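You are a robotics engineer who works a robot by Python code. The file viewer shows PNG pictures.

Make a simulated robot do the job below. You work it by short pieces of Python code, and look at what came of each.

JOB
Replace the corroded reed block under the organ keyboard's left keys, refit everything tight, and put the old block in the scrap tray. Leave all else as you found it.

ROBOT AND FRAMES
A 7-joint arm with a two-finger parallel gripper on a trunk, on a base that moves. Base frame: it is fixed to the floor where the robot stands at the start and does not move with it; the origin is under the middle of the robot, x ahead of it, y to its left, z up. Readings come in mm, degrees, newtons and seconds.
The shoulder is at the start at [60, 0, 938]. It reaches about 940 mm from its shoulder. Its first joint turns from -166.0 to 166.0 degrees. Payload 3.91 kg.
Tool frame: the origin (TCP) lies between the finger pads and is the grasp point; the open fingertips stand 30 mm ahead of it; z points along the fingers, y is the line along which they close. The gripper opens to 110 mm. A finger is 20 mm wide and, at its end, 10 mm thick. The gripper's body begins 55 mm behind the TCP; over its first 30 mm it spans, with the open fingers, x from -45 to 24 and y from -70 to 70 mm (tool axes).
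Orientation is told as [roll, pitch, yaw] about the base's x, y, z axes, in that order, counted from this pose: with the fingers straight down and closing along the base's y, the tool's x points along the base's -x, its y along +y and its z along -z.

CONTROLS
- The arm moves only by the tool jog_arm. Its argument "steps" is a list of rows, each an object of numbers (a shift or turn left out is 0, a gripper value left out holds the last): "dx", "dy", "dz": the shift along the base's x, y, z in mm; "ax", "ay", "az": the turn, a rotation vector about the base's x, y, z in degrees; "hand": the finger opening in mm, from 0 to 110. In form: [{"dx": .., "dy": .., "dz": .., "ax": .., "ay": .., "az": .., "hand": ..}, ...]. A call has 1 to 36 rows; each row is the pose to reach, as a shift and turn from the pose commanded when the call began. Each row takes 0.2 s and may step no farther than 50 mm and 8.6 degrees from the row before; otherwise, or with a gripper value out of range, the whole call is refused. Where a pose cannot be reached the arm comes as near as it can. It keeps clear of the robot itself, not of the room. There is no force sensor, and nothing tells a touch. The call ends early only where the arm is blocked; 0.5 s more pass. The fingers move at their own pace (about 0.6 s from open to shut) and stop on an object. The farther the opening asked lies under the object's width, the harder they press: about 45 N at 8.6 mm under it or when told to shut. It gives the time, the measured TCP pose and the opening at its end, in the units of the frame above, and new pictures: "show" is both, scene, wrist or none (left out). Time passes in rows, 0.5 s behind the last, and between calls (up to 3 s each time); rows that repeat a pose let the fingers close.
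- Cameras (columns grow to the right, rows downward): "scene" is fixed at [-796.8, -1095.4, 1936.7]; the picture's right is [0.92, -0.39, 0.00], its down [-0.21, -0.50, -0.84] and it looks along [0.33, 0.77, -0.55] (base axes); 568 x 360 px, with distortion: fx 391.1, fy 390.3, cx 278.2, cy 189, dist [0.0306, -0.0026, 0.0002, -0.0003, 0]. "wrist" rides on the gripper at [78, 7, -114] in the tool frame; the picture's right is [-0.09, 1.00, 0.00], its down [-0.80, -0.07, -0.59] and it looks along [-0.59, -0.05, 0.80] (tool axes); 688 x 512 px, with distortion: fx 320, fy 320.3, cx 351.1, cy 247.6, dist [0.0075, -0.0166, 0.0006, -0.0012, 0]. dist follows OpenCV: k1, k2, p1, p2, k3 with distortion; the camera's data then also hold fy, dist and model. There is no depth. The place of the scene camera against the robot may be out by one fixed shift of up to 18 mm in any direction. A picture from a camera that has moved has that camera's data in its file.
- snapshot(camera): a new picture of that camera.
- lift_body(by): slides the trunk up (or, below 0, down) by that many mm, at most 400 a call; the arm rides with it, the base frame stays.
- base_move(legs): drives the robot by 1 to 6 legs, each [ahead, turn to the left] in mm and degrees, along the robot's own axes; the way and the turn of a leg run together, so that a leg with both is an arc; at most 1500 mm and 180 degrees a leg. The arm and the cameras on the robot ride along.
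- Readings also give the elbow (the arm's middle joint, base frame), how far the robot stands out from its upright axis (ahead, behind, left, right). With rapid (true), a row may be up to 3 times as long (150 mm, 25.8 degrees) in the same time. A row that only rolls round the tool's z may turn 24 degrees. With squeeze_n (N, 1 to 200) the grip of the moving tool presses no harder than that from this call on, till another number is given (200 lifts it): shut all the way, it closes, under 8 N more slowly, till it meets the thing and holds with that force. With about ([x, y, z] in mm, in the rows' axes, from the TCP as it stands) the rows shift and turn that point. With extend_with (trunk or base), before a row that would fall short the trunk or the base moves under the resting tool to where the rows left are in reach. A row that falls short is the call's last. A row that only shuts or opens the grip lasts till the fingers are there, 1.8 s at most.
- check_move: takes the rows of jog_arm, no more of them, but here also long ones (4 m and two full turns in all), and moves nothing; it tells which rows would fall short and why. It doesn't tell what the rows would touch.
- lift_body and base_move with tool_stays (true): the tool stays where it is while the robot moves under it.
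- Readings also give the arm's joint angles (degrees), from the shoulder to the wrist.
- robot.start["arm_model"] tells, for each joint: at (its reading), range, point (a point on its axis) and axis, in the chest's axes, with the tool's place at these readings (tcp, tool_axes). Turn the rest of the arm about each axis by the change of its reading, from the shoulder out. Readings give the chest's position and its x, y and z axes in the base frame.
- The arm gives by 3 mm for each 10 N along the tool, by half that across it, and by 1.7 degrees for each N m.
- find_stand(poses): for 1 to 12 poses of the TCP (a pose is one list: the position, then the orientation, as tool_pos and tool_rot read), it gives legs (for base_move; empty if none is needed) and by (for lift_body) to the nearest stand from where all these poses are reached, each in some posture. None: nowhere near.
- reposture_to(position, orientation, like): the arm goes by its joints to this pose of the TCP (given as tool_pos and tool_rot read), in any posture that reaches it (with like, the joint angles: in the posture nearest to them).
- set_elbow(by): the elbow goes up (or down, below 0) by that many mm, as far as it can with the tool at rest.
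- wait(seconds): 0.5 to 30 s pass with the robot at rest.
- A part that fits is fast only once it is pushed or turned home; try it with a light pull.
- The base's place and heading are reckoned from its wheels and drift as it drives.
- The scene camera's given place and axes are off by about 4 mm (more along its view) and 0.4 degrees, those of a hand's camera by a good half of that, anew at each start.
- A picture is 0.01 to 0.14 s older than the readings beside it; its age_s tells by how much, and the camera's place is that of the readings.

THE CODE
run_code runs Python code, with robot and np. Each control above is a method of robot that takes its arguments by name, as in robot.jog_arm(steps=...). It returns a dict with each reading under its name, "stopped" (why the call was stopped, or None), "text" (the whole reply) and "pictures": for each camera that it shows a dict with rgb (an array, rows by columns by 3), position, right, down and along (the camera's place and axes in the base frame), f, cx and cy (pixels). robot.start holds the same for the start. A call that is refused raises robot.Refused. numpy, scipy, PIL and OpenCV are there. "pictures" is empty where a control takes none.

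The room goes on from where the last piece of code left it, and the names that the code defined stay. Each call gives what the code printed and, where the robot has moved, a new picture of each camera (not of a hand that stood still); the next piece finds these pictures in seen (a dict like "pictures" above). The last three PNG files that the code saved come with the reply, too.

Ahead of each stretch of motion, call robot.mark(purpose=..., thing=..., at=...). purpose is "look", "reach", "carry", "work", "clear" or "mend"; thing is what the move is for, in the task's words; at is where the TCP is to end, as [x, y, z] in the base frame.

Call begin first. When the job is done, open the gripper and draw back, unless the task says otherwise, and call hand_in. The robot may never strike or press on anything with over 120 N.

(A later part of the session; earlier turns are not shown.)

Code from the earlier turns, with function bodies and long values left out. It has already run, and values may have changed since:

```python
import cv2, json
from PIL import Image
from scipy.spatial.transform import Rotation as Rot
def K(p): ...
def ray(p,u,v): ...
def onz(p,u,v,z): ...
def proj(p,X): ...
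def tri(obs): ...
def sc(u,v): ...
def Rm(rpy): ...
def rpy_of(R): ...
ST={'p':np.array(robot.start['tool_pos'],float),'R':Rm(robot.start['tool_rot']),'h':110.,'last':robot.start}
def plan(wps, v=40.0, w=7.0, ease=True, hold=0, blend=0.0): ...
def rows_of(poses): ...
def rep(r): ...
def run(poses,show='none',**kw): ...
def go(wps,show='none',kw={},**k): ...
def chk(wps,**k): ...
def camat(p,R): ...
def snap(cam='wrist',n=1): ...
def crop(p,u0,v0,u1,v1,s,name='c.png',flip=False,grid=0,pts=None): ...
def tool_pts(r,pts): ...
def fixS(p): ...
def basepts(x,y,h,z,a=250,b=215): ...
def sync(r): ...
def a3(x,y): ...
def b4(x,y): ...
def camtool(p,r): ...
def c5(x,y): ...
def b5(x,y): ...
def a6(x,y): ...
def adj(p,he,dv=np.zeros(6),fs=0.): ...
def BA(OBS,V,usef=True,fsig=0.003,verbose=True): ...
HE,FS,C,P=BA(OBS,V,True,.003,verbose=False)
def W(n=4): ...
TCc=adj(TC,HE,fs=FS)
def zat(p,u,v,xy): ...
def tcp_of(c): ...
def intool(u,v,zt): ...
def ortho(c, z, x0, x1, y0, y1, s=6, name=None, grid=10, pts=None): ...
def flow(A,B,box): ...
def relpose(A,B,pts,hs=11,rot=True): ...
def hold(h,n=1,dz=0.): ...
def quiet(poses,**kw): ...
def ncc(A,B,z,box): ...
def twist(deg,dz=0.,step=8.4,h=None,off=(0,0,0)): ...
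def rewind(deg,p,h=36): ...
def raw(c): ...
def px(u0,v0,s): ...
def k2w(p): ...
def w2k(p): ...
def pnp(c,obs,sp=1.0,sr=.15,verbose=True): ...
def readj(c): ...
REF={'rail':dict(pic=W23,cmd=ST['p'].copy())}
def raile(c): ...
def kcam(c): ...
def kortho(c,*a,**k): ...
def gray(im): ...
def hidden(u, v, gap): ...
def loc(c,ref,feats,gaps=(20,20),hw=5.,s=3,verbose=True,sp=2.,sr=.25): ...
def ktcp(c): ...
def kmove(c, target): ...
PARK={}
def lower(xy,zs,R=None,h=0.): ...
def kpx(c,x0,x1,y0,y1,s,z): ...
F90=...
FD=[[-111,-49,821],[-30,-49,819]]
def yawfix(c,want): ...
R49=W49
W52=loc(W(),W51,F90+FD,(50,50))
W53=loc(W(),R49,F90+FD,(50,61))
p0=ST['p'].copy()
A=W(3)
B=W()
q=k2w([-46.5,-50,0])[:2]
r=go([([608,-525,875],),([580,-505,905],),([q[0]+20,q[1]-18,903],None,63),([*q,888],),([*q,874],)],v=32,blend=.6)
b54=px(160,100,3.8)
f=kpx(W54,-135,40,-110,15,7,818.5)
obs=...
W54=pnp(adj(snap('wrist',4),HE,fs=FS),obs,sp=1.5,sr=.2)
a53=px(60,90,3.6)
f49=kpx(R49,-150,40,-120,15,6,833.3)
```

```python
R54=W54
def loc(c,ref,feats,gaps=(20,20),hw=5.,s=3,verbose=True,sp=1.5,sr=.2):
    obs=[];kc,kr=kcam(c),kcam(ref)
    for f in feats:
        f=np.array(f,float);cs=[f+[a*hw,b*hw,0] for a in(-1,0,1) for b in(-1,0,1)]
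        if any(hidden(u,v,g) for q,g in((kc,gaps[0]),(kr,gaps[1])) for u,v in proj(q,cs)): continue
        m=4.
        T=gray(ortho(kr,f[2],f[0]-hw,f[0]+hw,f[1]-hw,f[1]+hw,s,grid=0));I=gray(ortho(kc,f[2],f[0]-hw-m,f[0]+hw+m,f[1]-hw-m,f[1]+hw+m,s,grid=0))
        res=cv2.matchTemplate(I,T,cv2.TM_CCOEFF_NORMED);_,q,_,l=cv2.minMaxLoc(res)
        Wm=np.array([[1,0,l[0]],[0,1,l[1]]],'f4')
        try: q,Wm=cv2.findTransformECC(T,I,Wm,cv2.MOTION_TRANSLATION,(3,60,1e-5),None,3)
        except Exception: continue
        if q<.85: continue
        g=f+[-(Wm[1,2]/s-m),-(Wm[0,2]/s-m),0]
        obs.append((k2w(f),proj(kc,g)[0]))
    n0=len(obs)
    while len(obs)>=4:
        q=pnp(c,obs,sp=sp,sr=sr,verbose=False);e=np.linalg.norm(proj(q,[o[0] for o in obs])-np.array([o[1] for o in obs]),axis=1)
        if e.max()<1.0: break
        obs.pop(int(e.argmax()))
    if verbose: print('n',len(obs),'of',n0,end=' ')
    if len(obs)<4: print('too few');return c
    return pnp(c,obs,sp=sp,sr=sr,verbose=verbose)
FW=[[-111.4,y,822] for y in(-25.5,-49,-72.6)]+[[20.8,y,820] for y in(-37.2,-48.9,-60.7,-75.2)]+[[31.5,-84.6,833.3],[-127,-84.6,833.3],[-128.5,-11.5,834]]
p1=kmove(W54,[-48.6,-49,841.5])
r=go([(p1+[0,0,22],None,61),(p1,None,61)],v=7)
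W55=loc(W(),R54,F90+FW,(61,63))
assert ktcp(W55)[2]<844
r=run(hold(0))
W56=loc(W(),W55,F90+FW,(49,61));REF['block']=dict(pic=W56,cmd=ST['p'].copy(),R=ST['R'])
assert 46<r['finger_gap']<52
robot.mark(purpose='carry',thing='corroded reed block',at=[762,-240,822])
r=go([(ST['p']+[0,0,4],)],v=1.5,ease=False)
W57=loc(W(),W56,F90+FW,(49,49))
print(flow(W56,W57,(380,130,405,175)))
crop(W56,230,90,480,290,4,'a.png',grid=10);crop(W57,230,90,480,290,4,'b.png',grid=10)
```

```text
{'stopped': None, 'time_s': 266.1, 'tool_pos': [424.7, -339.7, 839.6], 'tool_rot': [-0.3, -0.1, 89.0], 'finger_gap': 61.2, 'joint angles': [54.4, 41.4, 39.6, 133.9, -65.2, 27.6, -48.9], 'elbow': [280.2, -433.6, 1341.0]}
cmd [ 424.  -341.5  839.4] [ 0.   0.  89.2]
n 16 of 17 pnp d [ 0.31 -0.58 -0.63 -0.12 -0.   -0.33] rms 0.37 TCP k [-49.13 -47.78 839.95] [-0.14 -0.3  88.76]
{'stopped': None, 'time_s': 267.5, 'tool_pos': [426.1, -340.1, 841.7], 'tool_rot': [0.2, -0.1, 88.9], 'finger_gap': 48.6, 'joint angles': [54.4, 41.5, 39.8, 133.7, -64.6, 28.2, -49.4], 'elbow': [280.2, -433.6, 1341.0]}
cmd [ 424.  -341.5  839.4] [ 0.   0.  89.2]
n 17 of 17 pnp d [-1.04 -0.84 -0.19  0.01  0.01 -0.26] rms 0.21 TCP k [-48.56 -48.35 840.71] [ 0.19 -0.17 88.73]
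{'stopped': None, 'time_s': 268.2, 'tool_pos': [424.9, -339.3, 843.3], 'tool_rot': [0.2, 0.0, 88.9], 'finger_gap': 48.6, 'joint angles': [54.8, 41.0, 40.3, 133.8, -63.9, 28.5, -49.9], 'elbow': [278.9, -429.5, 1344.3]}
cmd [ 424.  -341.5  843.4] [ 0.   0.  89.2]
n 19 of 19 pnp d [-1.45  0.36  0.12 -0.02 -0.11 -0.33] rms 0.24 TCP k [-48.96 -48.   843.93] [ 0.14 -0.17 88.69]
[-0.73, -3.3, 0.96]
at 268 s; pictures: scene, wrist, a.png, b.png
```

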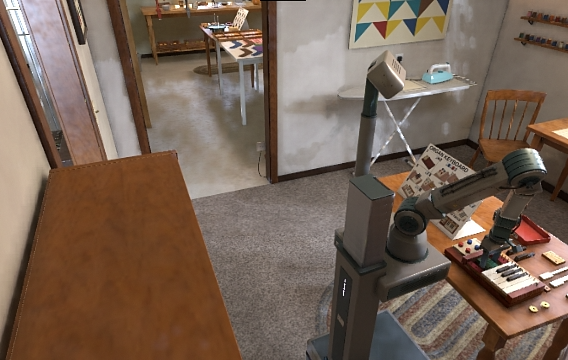

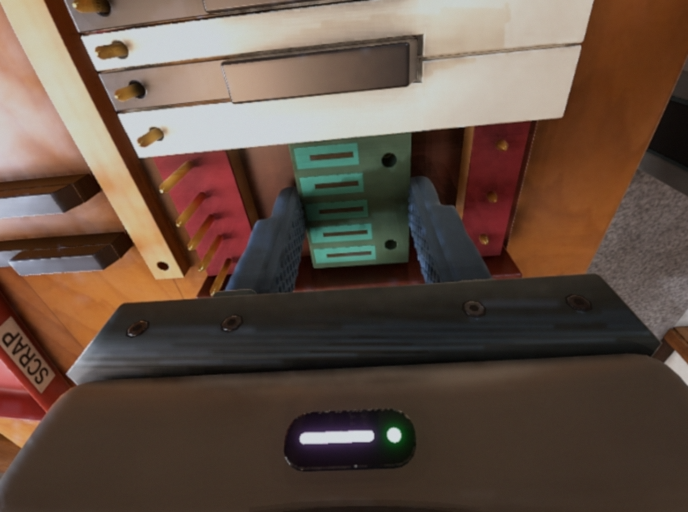

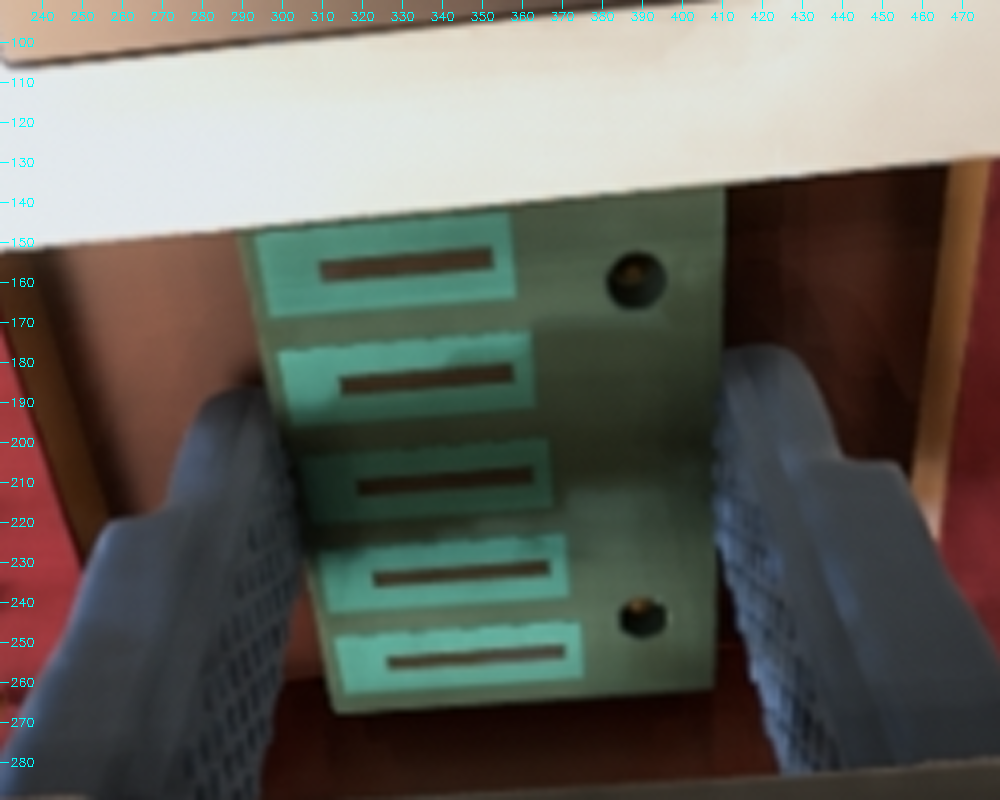

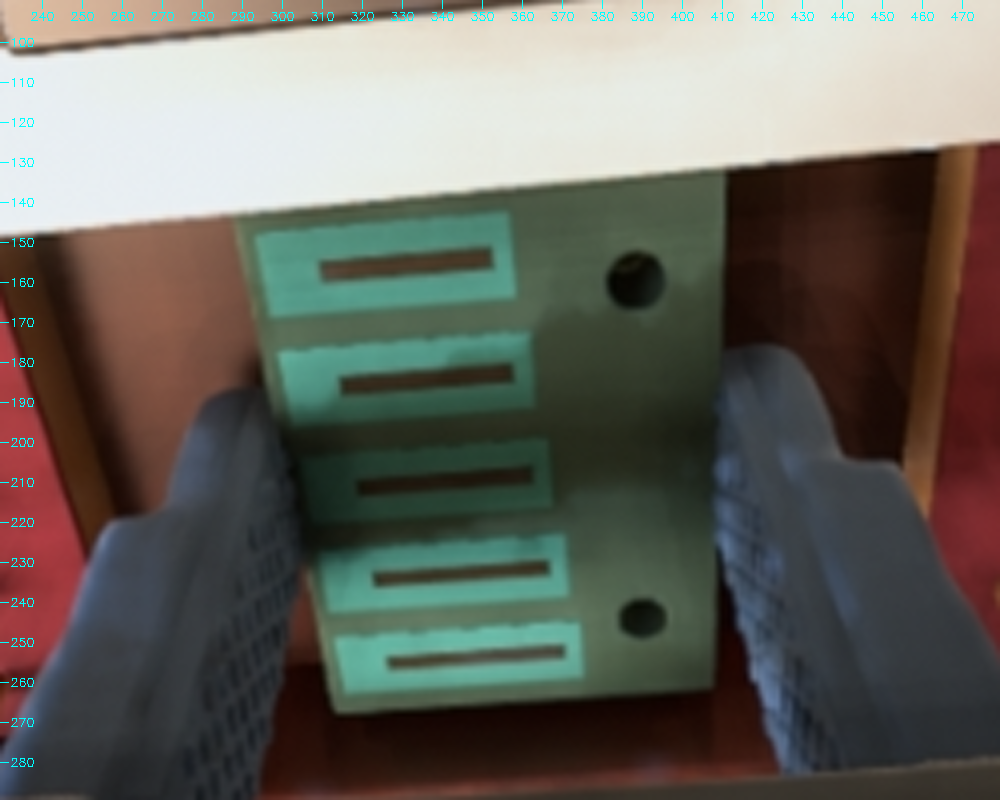

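```python
r=go([(ST['p']+[0,0.3,40],)],v=6)
W58=loc(W(),R54,F90+FW,(49,63));REF['block']['up']=W58;REF['block']['upcmd']=ST['p'].copy()
crop(W58,230,70,480,290,5,'a.png',grid=10)
print(flow(W56,W58,(378,148,400,172)),flow(W56,W58,(380,234,400,254)))
```

```text
{'stopped': None, 'time_s': 270.5, 'tool_pos': [425.3, -340.7, 883.9], 'tool_rot': [0.2, 0.0, 88.9], 'finger_gap': 48.6, 'joint angles': [60.8, 36.4, 47.9, 133.9, -54.5, 33.1, -58.0], 'elbow': [247.2, -422.8, 1365.2]}
cmd [ 424.  -341.2  883.4] [ 0.   0.  89.2]
n 17 of 17 pnp d [-0.55 -0.19 -0.31  0.11  0.23 -0.3 ] rms 0.21 TCP k [-48.3 -48.4 885.2] [ 0.42 -0.2  88.77]
[-0.21, 0.54, 0.9] [-0.15, -0.51, 0.96]
at 270 s; pictures: scene, wrist, a.png
```

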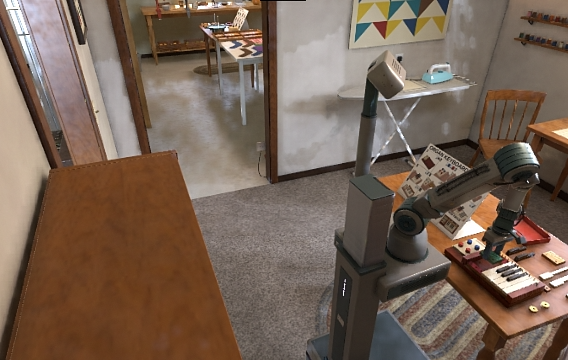

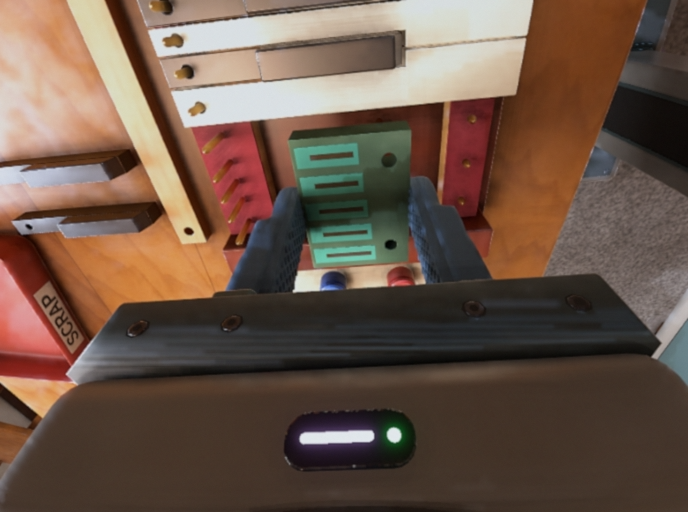

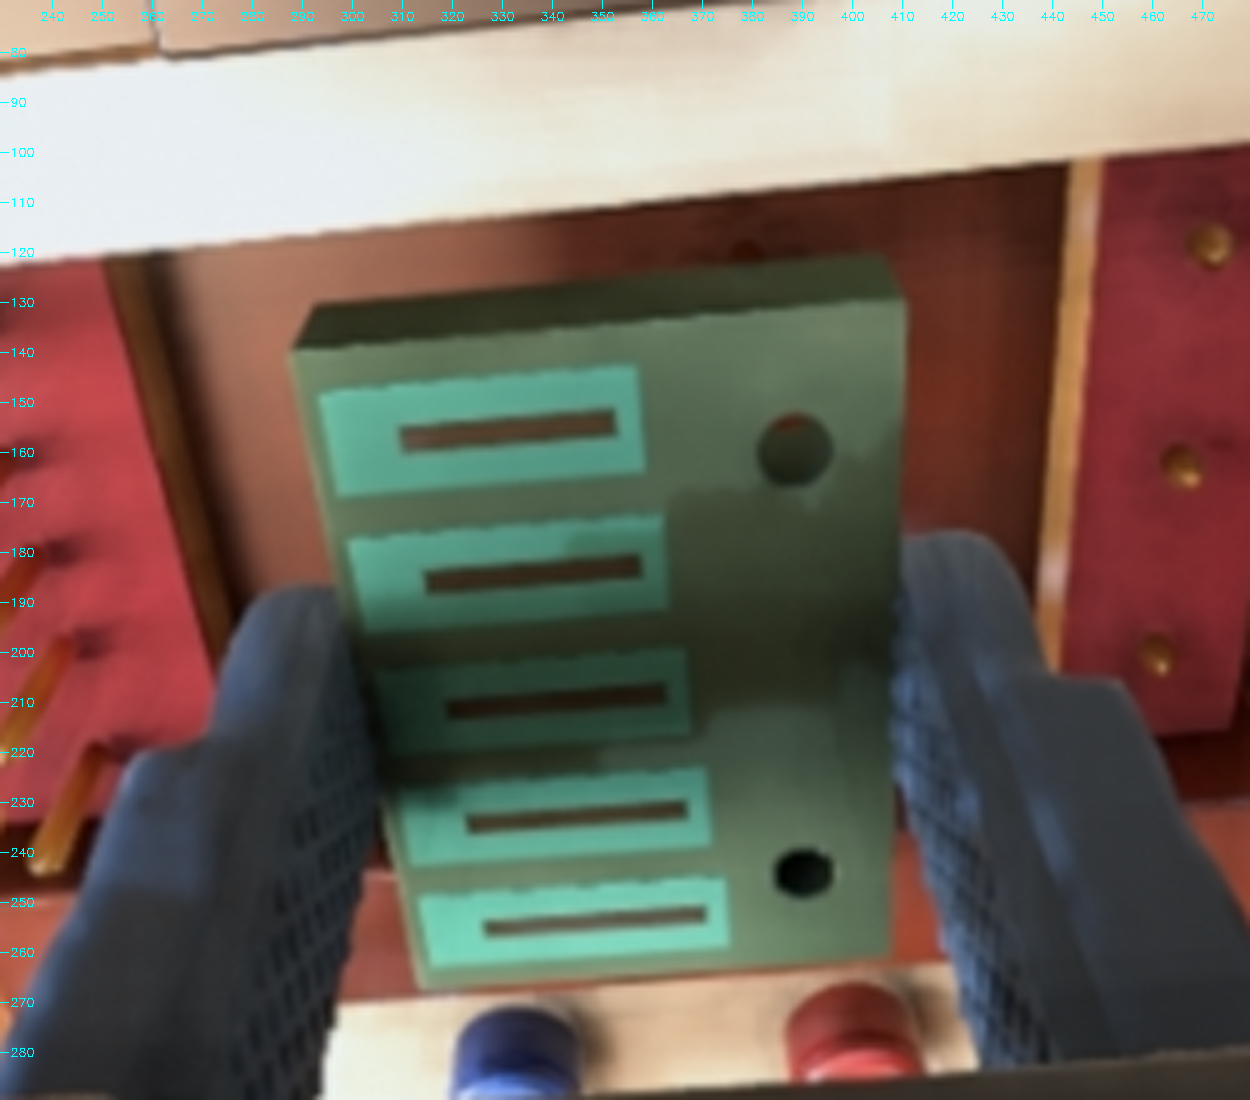

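```python
a58=px(230,70,5)
zt=840.7-819.3
T1=intool(*a58(292,350),zt);T2=intool(*a58(906,298),zt);print(T1,T2,zat(TCc,*a58(315,304),T1),zat(TCc,*a58(883,254),T2))
print('holes in tool',intool(*a58(795,451),zt),intool(*a58(804,873),zt))
p0=ST['p'].copy()
r=go([([p0[0]+3,p0[1],912],),([740,-245,905],),([768,-236,880],),([768,-236,850],)],v=36,blend=.7)
W59=W();ortho(W59,782,690,860,-330,-130,5,'a.png',20,pts=[tcp_of(W59)[0]+tcp_of(W59)[1].apply([x,y,30]) for x,y in((35,25),(35,-25),(-35,25),(-35,-25),(0,41),(0,-41))]);
```

```text
[ 34.3 -24.6  21.4] [34.2 25.2 21.4] [ 34.3 -24.6  34.1] [34.2 25.1 34.5]
holes in tool [22.3 16.1 21.4] [-21.8  16.1  21.4]
{'stopped': None, 'time_s': 274.3, 'tool_pos': [770.1, -234.5, 851.6], 'tool_rot': [0.2, 0.0, 88.9], 'finger_gap': 48.6, 'joint angles': [20.1, 73.0, 45.6, 56.1, -47.7, 67.6, -68.9], 'elbow': [458.8, -325.9, 1162.3]}
cmd [ 768. -236.  850.] [ 0.   0.  89.2]
at 274 s; pictures: scene, wrist, a.png
```

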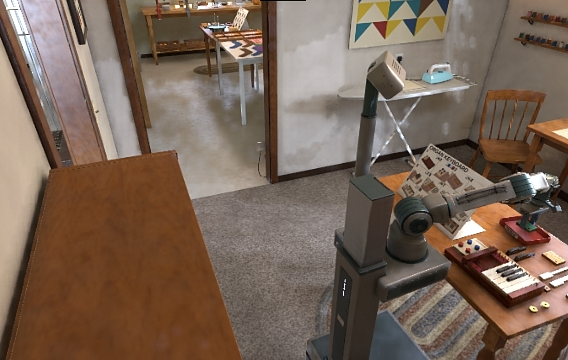

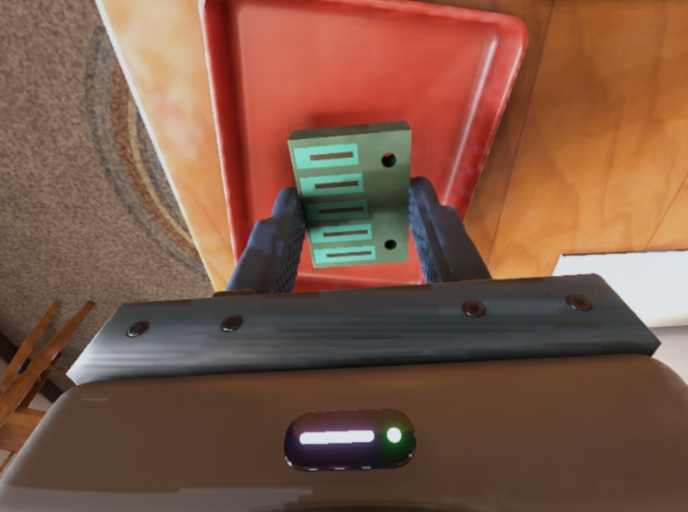

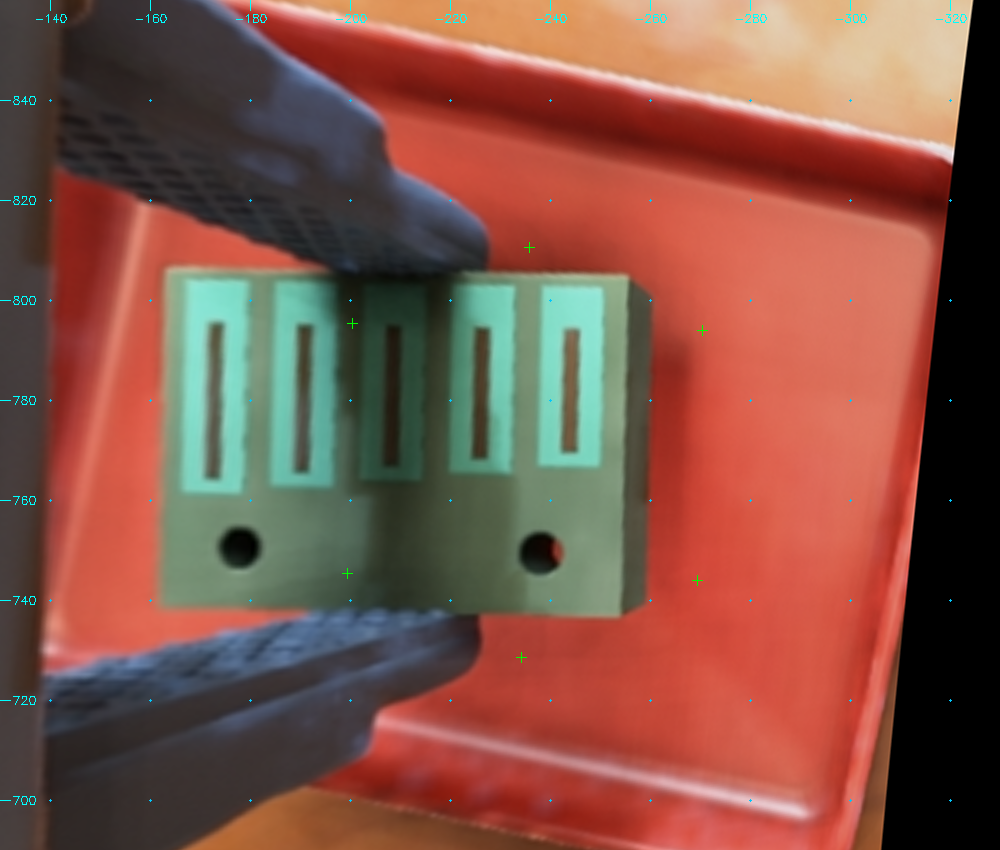

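```python
r=run(lower((768,-236),(845,838,831,825,820.5,817,815)))
A=W(2);print(tcp_of(A)[0])
robot.mark(purpose='clear',thing='corroded reed block',at=[768,-236,865])
quiet(hold(62,2));B=W(2);print(flow(A,B,(378,148,400,172)))
crop(B,180,0,540,290,3,'b.png')
robot.mark(purpose='reach',thing='new reed block',at=[733,-404,815])
r=go([([768,-236,862],),([760,-275,875],),([735,-385,868],None,64),([732,-404,848],[0,0,88])],v=32,blend=.6)
W60=W();print(tcp_of(W60)[0])
ortho(W60,793,680,790,-470,-340,8,'a.png',10,pts=[tcp_of(W60)[0]+tcp_of(W60)[1].apply([x,y,30]) for x in(-10,10) for y in(-42,-32,32,42)]);
```

```text
{'stopped': None, 'time_s': 276.1, 'tool_pos': [769.3, -234.4, 818.3], 'tool_rot': [-0.1, -0.4, 88.9], 'finger_gap': 48.6, 'joint angles': [19.6, 75.7, 44.2, 55.8, -48.3, 64.6, -68.9], 'elbow': [464.4, -320.1, 1140.2]}
cmd [ 768. -236.  815.] [ 0.   0.  89.2]
[ 769.7 -235.6  818.3]
[-0.08, 1.49, 0.99]
{'stopped': None, 'time_s': 279.2, 'tool_pos': [733.2, -402.8, 849.5], 'tool_rot': [0.0, 0.1, 88.0], 'finger_gap': 64.1, 'joint angles': [36.2, 71.4, 45.3, 61.0, -48.2, 65.2, -80.6], 'elbow': [413.7, -416.5, 1173.2]}
cmd [ 732. -404.  848.] [ 0.  0. 88.]
[ 733.1 -404.   849.1]
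at 279 s; pictures: scene, wrist, b.png, a.png
```

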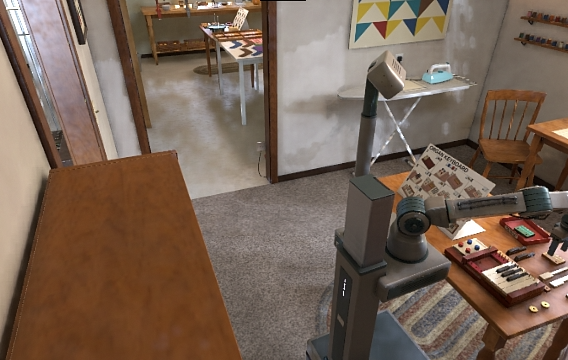

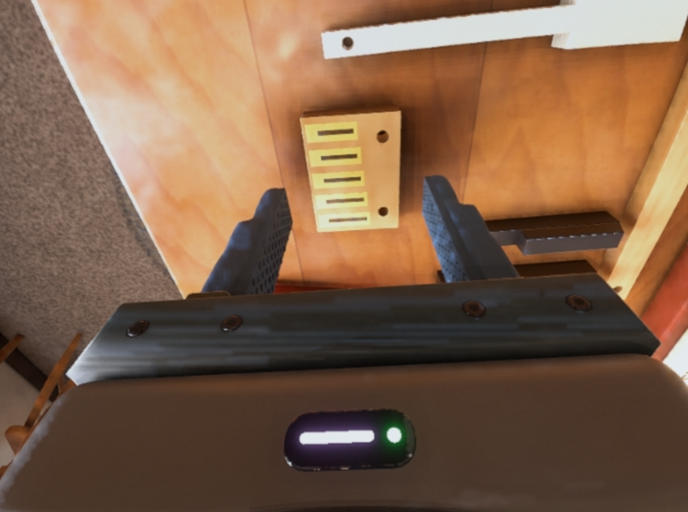

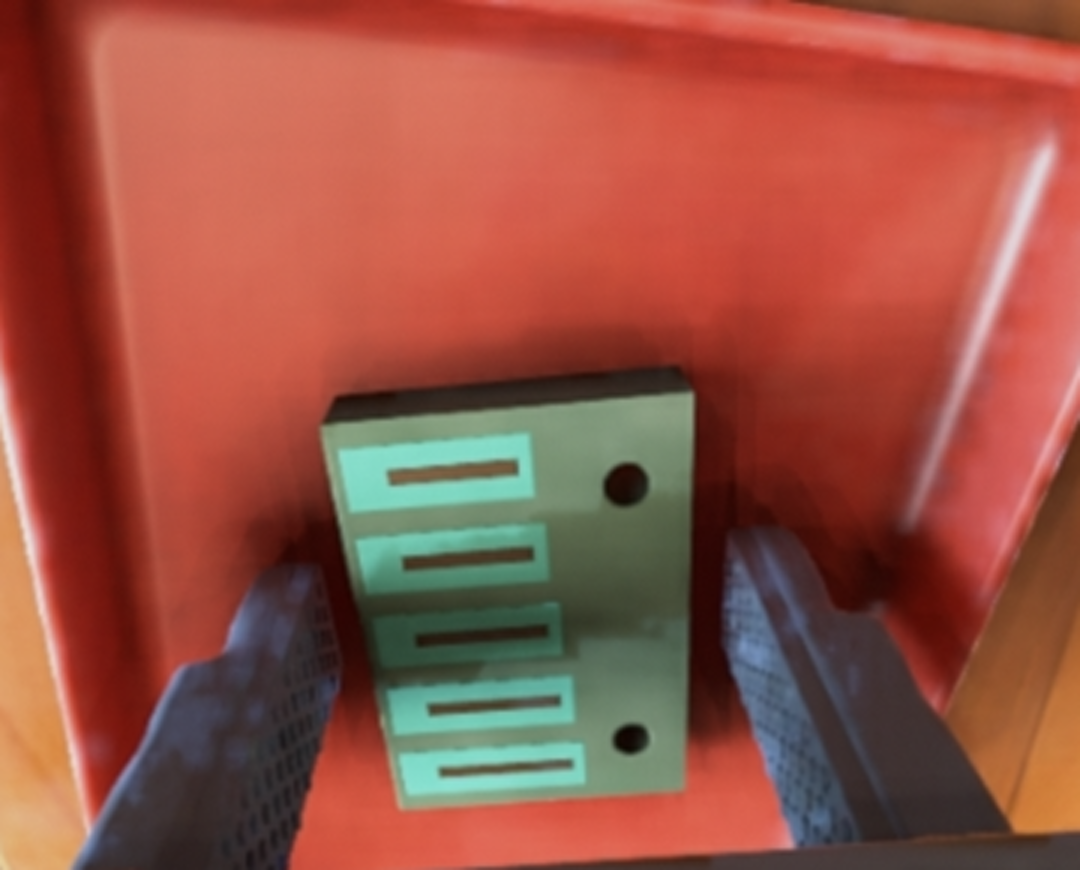

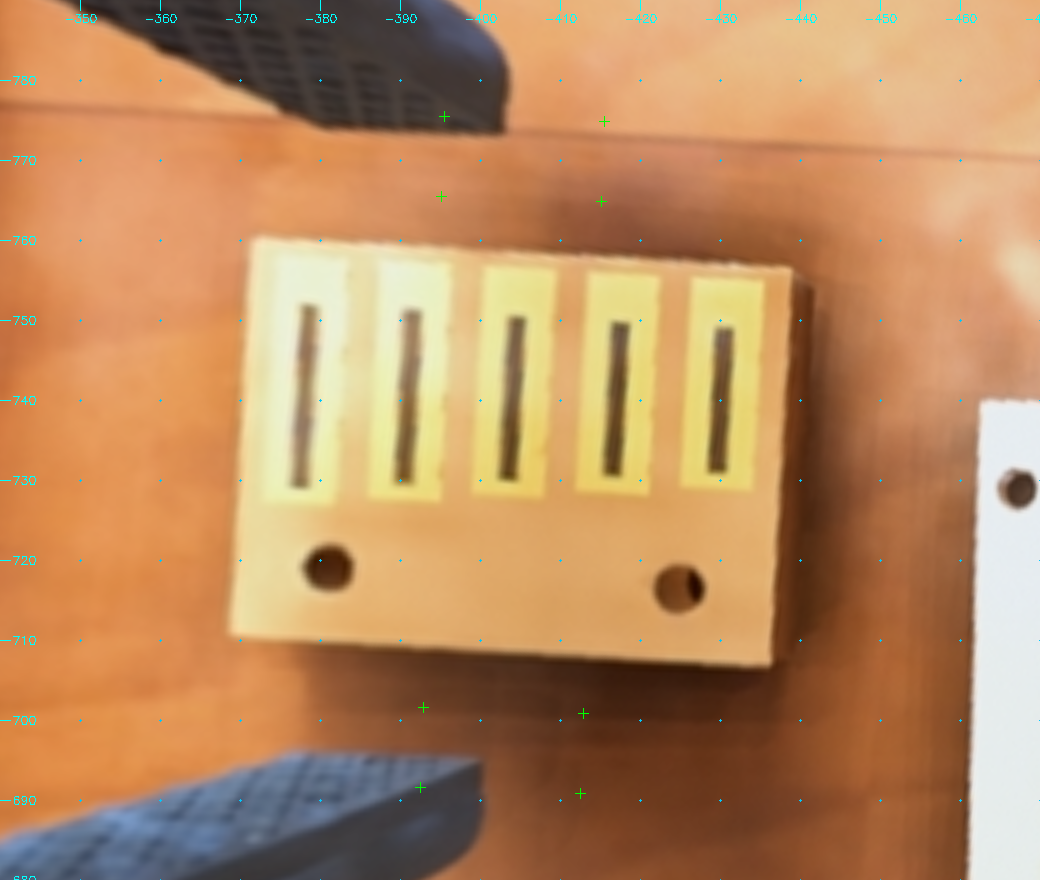

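```python
t,_=tcp_of(W60);p1=ST['p']+np.array([733.6,-403.8,814.6])-t;R1=yawfix(W60,86.8)
ps=plan([(p1+[0,0,20],R1,61),(p1,R1,61)],v=8);r=run(ps+[(p1,R1,0.)])
W61=W();crop(W61,230,70,480,290,5,'a.png',grid=10,pts=[a58(*p) for p in((292,350),(906,298),(795,451),(804,873),(420,989),(889,958))])
```

```text
{'stopped': None, 'time_s': 281.6, 'tool_pos': [734.5, -403.0, 814.7], 'tool_rot': [0.1, 0.0, 86.9], 'finger_gap': 48.5, 'joint angles': [35.1, 74.5, 43.7, 59.6, -48.6, 63.0, -79.6], 'elbow': [421.9, -412.8, 1150.8]}
cmd [ 732.5 -403.8  813.5] [ 0.   0.  86.8]
at 282 s; pictures: scene, wrist, a.png
```

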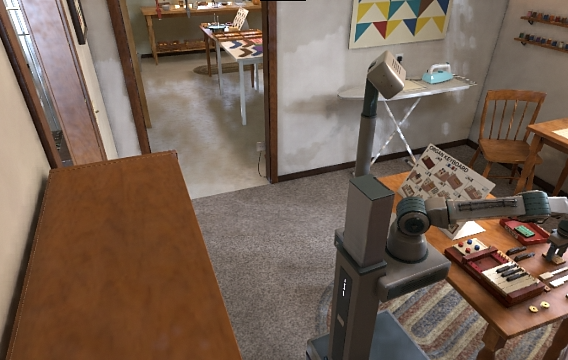

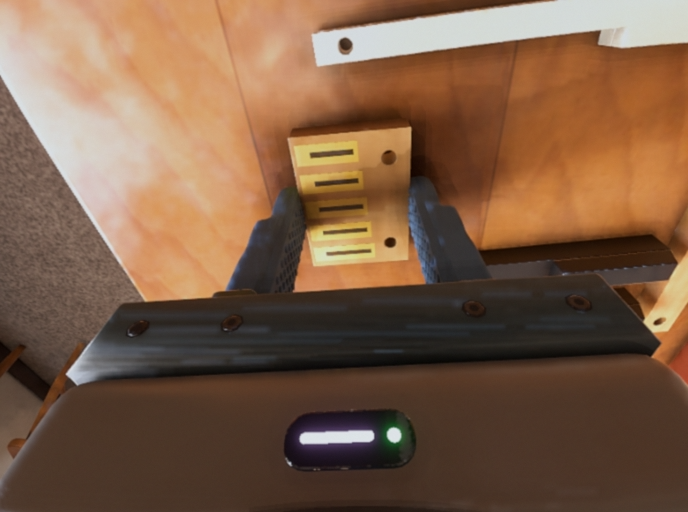

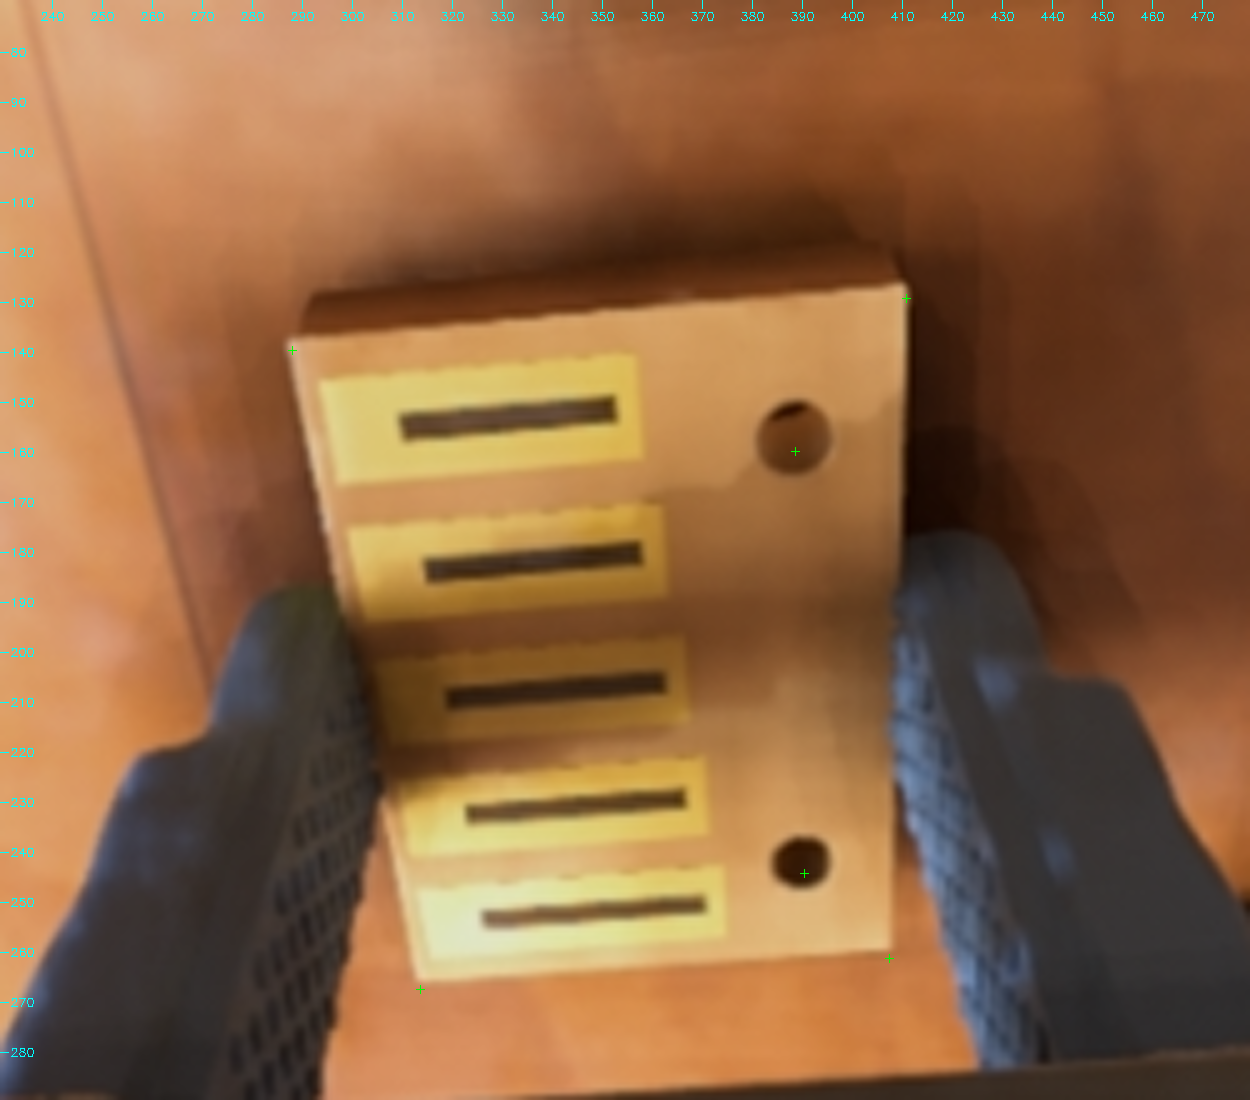

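```python
hA=intool(*a58(793,437),zt);hB=intool(*a58(801,862),zt);print(hA,hB)
robot.mark(purpose='carry',thing='new reed block',at=[*k2w([-48.6,-47.4,841])])
u=REF['block']['upcmd']+[0,1.1,0];Ru=REF['block']['R']
r=go([(ST['p']+[0,0,45],),([690,-398,905],),([u[0]+25,u[1]-5,908],Ru),([u[0],u[1],895],),([u[0],u[1],874],)],v=34,blend=.7)
W62=loc(W(),W58,F90+FW,(49,49))
print(flow(W61,W62,(378,146,400,170)),flow(W61,W62,(380,232,400,252)))
def held(c,pts): t,R=tcp_of(c);return np.array([w2k(t+R.apply(p)) for p in pts])
print('holes now',held(W62,[hA,hB]),'old holes seated',held(W56,[[22.3,16.1,21.4],[-21.8,16.1,21.4]]))
```

```text
[23.5 15.9 21.4] [-20.4  15.9  21.4]
{'stopped': None, 'time_s': 284.9, 'tool_pos': [423.6, -341.2, 876.6], 'tool_rot': [0.2, 0.0, 88.8], 'finger_gap': 48.5, 'joint angles': [59.9, 37.1, 46.8, 134.2, -56.2, 32.3, -56.3], 'elbow': [251.3, -425.3, 1361.8]}
cmd [ 424.  -340.1  874. ] [ 0.   0.  89.2]
n 19 of 19 pnp d [-1.33  0.12  0.29  0.13  0.1  -0.35] rms 0.23 TCP k [-50.48 -47.4  877.12] [ 0.4  -0.25 88.55]
[0.07, -0.17, 0.98] [0.25, -0.21, 0.99]
holes now [[-66.7 -70.7 855.7]
 [-66.4 -26.9 855.9]] old holes seated [[-64.8 -70.5 819.3]
 [-64.7 -26.4 819.4]]
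at 285 s; pictures: scene, wrist
```

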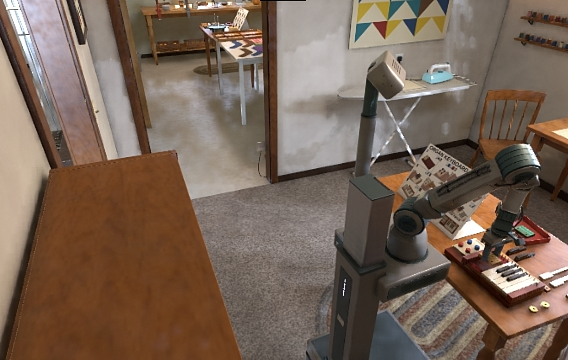

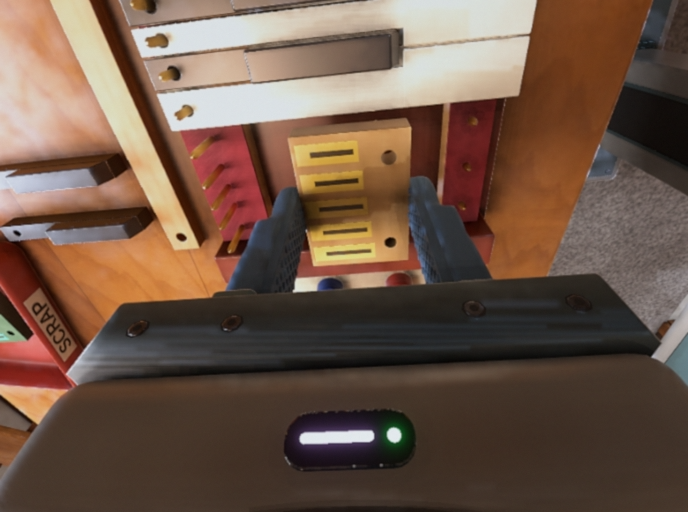

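```python
p=ST['p']+[1.0,0.2,0];R1=yawfix(W62,88.75)
r=go([([p[0],p[1],868],R1),([p[0],p[1],854],)],v=5)
W63=loc(W(),W57,F90+FW,(49,49))
print('holes now',held(W63,[hA,hB]));print(flow(W61,W63,(380,232,400,252)))
```

```text
{'stopped': None, 'time_s': 287.0, 'tool_pos': [425.3, -339.7, 856.0], 'tool_rot': [0.3, 0.0, 89.3], 'finger_gap': 48.5, 'joint angles': [56.5, 39.6, 42.8, 133.7, -60.4, 30.2, -53.1], 'elbow': [269.2, -426.5, 1351.6]}
cmd [ 425.  -339.9  854. ] [ 0.   0.  89.4]
n 19 of 19 pnp d [-0.99 -0.11  0.03  0.28  0.03 -0.27] rms 0.25 TCP k [-47.33 -47.39 856.88] [ 0.3  -0.41 89.02]
holes now [[-63.3 -70.8 835.4]
 [-63.4 -26.9 835.7]]
[0.29, -0.2, 0.98]
at 287 s; pictures: scene, wrist
```

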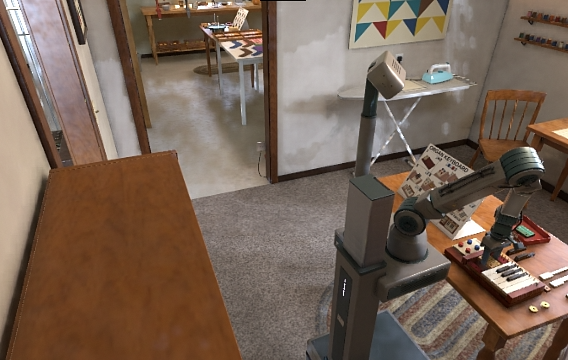

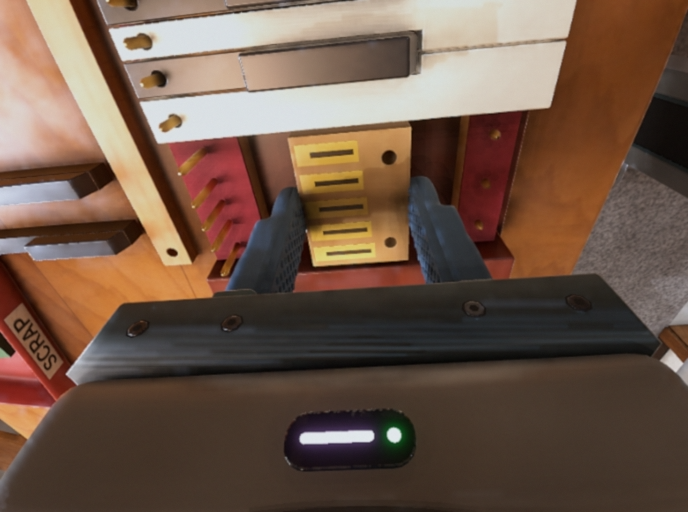

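```python
p=ST['p']+[-1.3,0.1,0];R1=Rot.from_euler('z',-.15,degrees=True)*ST['R']
robot.mark(purpose='work',thing='new reed block',at=[*k2w([-48.6,-47.4,840.7])])
r=go([([p[0],p[1],852],R1),([p[0],p[1],836.5],)],v=2.5)
W64=loc(W(),W56,F90+FW,(49,49))
print('holes now',held(W64,[hA,hB]));print(flow(W61,W64,(380,232,400,252)))
crop(W64,230,90,480,290,4,'a.png',grid=10)
```

```text
{'stopped': None, 'time_s': 288.8, 'tool_pos': [424.7, -339.2, 841.5], 'tool_rot': [0.3, -0.1, 89.2], 'finger_gap': 48.5, 'joint angles': [54.0, 41.2, 39.5, 133.7, -63.9, 28.2, -49.9], 'elbow': [282.5, -427.0, 1345.3]}
cmd [ 423.7 -339.8  836.5] [ 0.   0.  89.3]
n 19 of 19 pnp d [-0.92 -0.35 -0.21  0.06 -0.1  -0.2 ] rms 0.26 TCP k [-49.   -46.7  841.06] [ 0.25 -0.29 88.93]
holes now [[-65.  -70.1 819.6]
 [-65.  -26.2 819.8]]
[0.26, -0.09, 0.96]
at 289 s; pictures: scene, wrist, a.png
```

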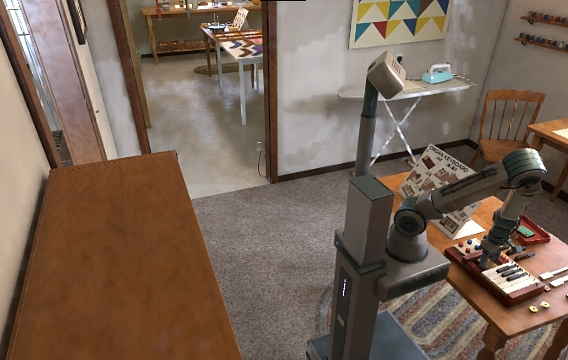

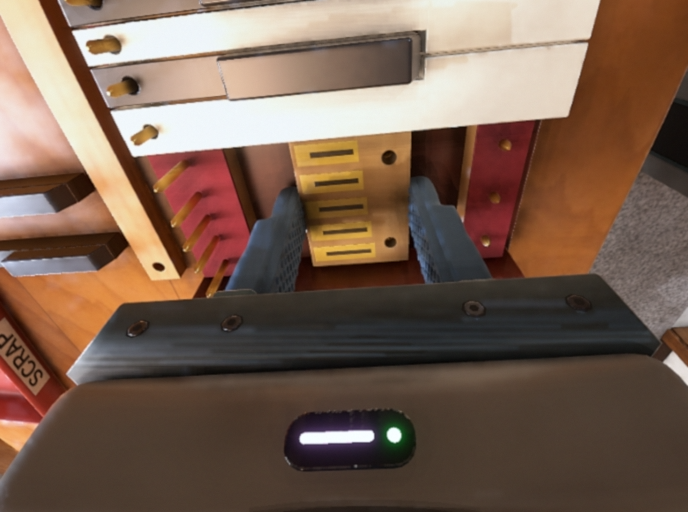

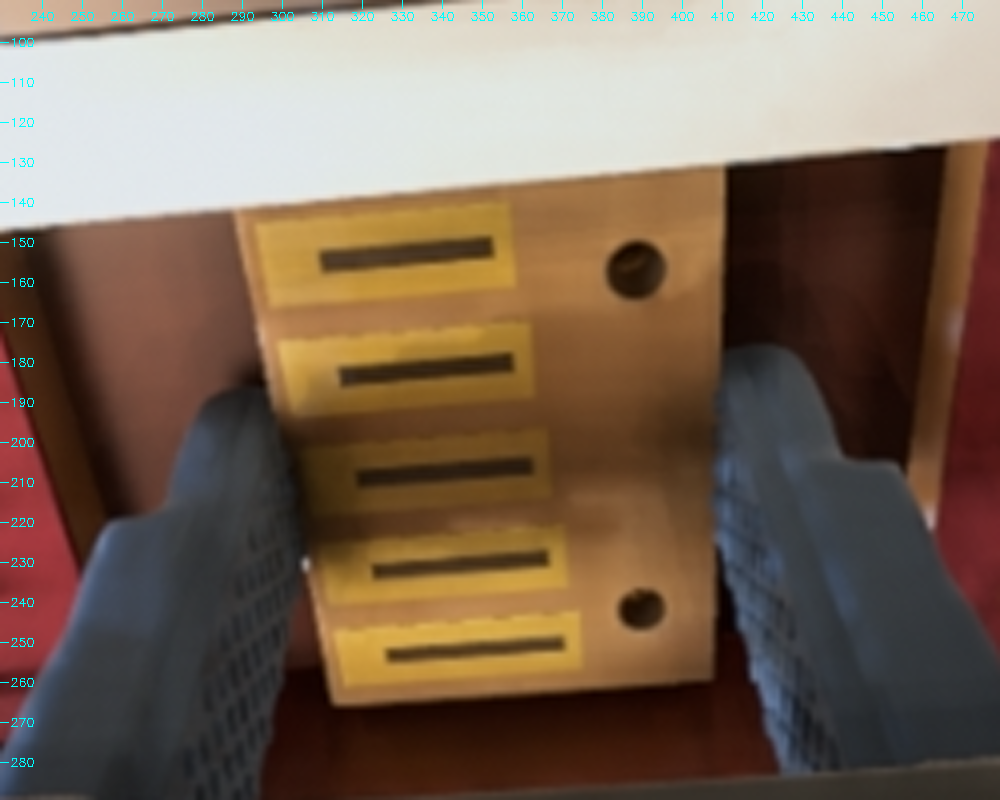

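```python
p=ST['p'].copy()
r=go([([p[0],p[1],833.3],)],v=2,ease=False)
A=loc(W(),W56,F90+FW,(49,49));print(flow(W64,A,(380,232,400,252)))
r=go([([p[0],p[1],841.3],)],v=3,ease=False)
B=loc(W(),W56,F90+FW,(49,49));print(flow(W64,B,(380,232,400,252)))
```

```text
{'stopped': None, 'time_s': 289.4, 'tool_pos': [424.7, -339.1, 841.5], 'tool_rot': [0.3, -0.1, 89.2], 'finger_gap': 48.5, 'joint angles': [54.0, 41.3, 39.5, 133.6, -63.8, 28.2, -50.0], 'elbow': [282.4, -425.6, 1343.2]}
cmd [ 423.7 -339.8  833.3] [ 0.   0.  89.3]
n 19 of 19 pnp d [-0.95 -0.36 -0.13  0.07 -0.11 -0.19] rms 0.27 TCP k [-49.02 -46.69 841.05] [ 0.23 -0.31 88.94]
[-0.02, 0.01, 1.0]
{'stopped': None, 'time_s': 290.3, 'tool_pos': [426.3, -338.8, 841.5], 'tool_rot': [0.1, -0.1, 89.1], 'finger_gap': 48.5, 'joint angles': [54.2, 40.8, 39.6, 133.9, -63.7, 27.9, -50.1], 'elbow': [282.0, -423.1, 1344.1]}
cmd [ 423.7 -339.8  841.3] [ 0.   0.  89.3]
n 18 of 19 pnp d [-1.1  -0.54 -0.9   0.05  0.05 -0.24] rms 0.17 TCP k [-49.11 -46.88 842.32] [ 0.08 -0.29 88.94]
[-0.22, -0.09, 1.0]
at 290 s; pictures: scene, wrist
```

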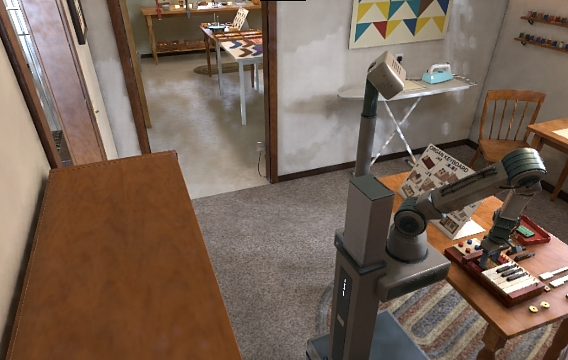

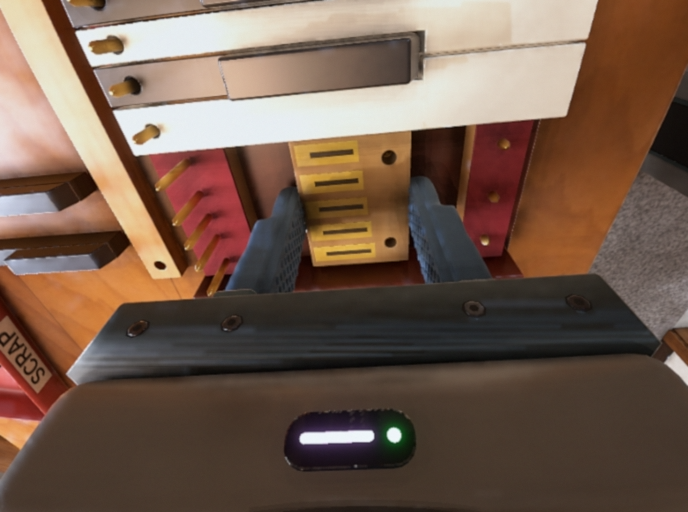

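```python
r=go([([p[0]+.2,p[1]-.3,835.5],)],v=2.5,ease=False)
A=loc(W(2),W56,F90+FW,(49,49))
robot.mark(purpose='clear',thing='new reed block',at=[*k2w([-48.6,-47.4,890])])
pp=np.array([p[0]+.2,p[1]-.3,838.5])
quiet([(pp,ST['R'],0.),(pp,ST['R'],59.),(pp,ST['R'],59.)])
r=go([([pp[0],pp[1],875],)],v=12)
W65=loc(W(),R54,F90+FW,(59,63))
a=kortho(W65,819.3,-85,-10,-90,-5,8,None,10);b=kortho(R54,819.3,-85,-10,-90,-5,8,None,10)
Image.fromarray(np.hstack([a,b])).save('a.png')
```

```text
{'stopped': None, 'time_s': 291.1, 'tool_pos': [425.6, -340.4, 840.6], 'tool_rot': [0.2, -0.1, 89.1], 'finger_gap': 48.5, 'joint angles': [54.5, 41.5, 40.0, 133.8, -64.8, 28.4, -49.2], 'elbow': [281.8, -432.5, 1343.0]}
cmd [ 423.9 -340.1  835.5] [ 0.   0.  89.3]
n 18 of 19 pnp d [-1.39 -0.24  0.07  0.16 -0.05 -0.33] rms 0.17 TCP k [-49.12 -47.09 841.11] [ 0.15 -0.28 88.98]
{'stopped': None, 'time_s': 293.2, 'tool_pos': [424.5, -340.0, 877.5], 'tool_rot': [0.2, 0.0, 89.2], 'finger_gap': 58.4, 'joint angles': [59.8, 37.2, 46.7, 134.2, -56.5, 32.2, -56.4], 'elbow': [255.0, -424.6, 1363.2]}
cmd [ 423.9 -340.1  875. ] [ 0.   0.  89.3]
n 16 of 16 pnp d [ 0.52 -1.37  0.77  0.1   0.19 -0.31] rms 0.21 TCP k [-49.52 -47.14 877.1 ] [ 0.37 -0.21 88.98]
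at 293 s; pictures: scene, wrist, a.png
```

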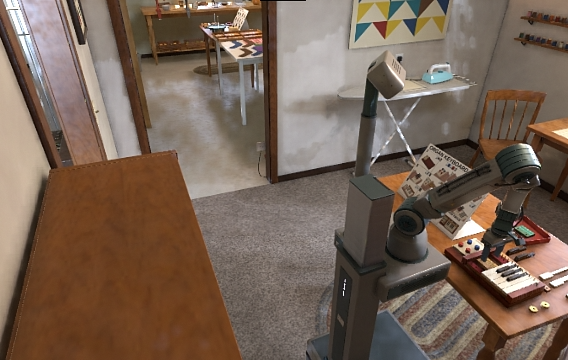

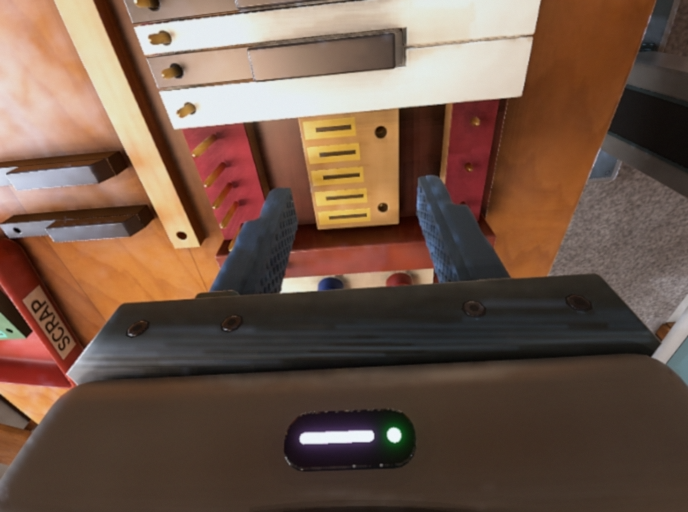

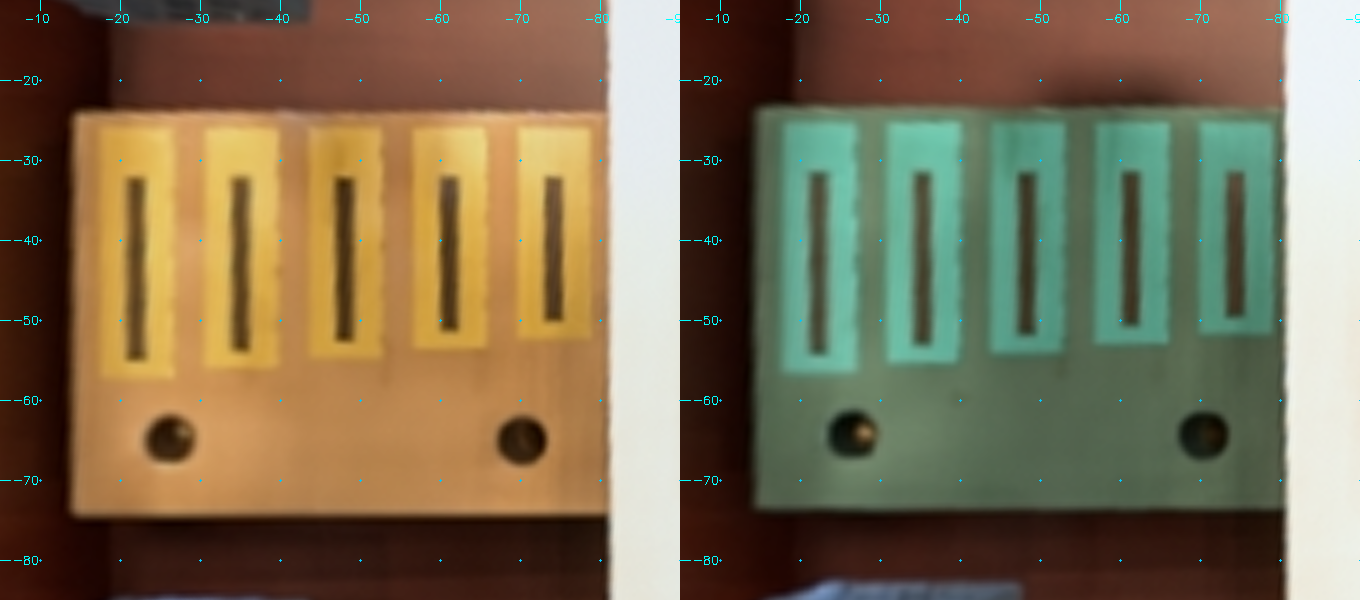

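```python
def pk(c,pix,z): return [w2k(onz(c,u,v,z)) for u,v in pix]
ZK=793.7
FPC=pk(PARK['C']['pic'],[(124,264),(98,253),(112,277),(409,219),(409,256),(32,121),(20,142),(410,56),(410,122),(281,133),(277,118),(477,223),(502,202)],ZK)
robot.mark(purpose='reach',thing='leftmost white key (C)',at=[609,-523,814])
q=PARK['C']['cmd']
r=go([([pp[0]+3,pp[1]-3,900],),([590,-512,900],PARK['C']['R']),([q[0],q[1],870],),([q[0],q[1],831],)],v=32,blend=.6)
A=loc(W(),PARK['C']['pic'],FPC,(59,59),hw=4)
print('ref',ktcp(PARK['C']['pic']),rpy_of(tcp_of(PARK['C']['pic'])[1]))
```

```text
{'stopped': None, 'time_s': 296.4, 'tool_pos': [608.4, -523.9, 832.2], 'tool_rot': [0.3, -0.1, 89.2], 'finger_gap': 58.4, 'joint angles': [56.7, 65.3, 45.0, 81.6, -51.5, 55.8, -87.3], 'elbow': [319.5, -506.5, 1208.7]}
cmd [ 608. -524.  831.] [ 0.   0.  89.2]
n 10 of 10 pnp d [ 0.96  0.24  0.25 -0.04 -0.07  0.02] rms 0.14 TCP k [ 139.58 -226.35  832.16] [ 0.19 -0.14 89.23]
ref [ 139.3 -226.6  813.4] [ 0.1 -0.2 89.1]
at 296 s; pictures: scene, wrist
```

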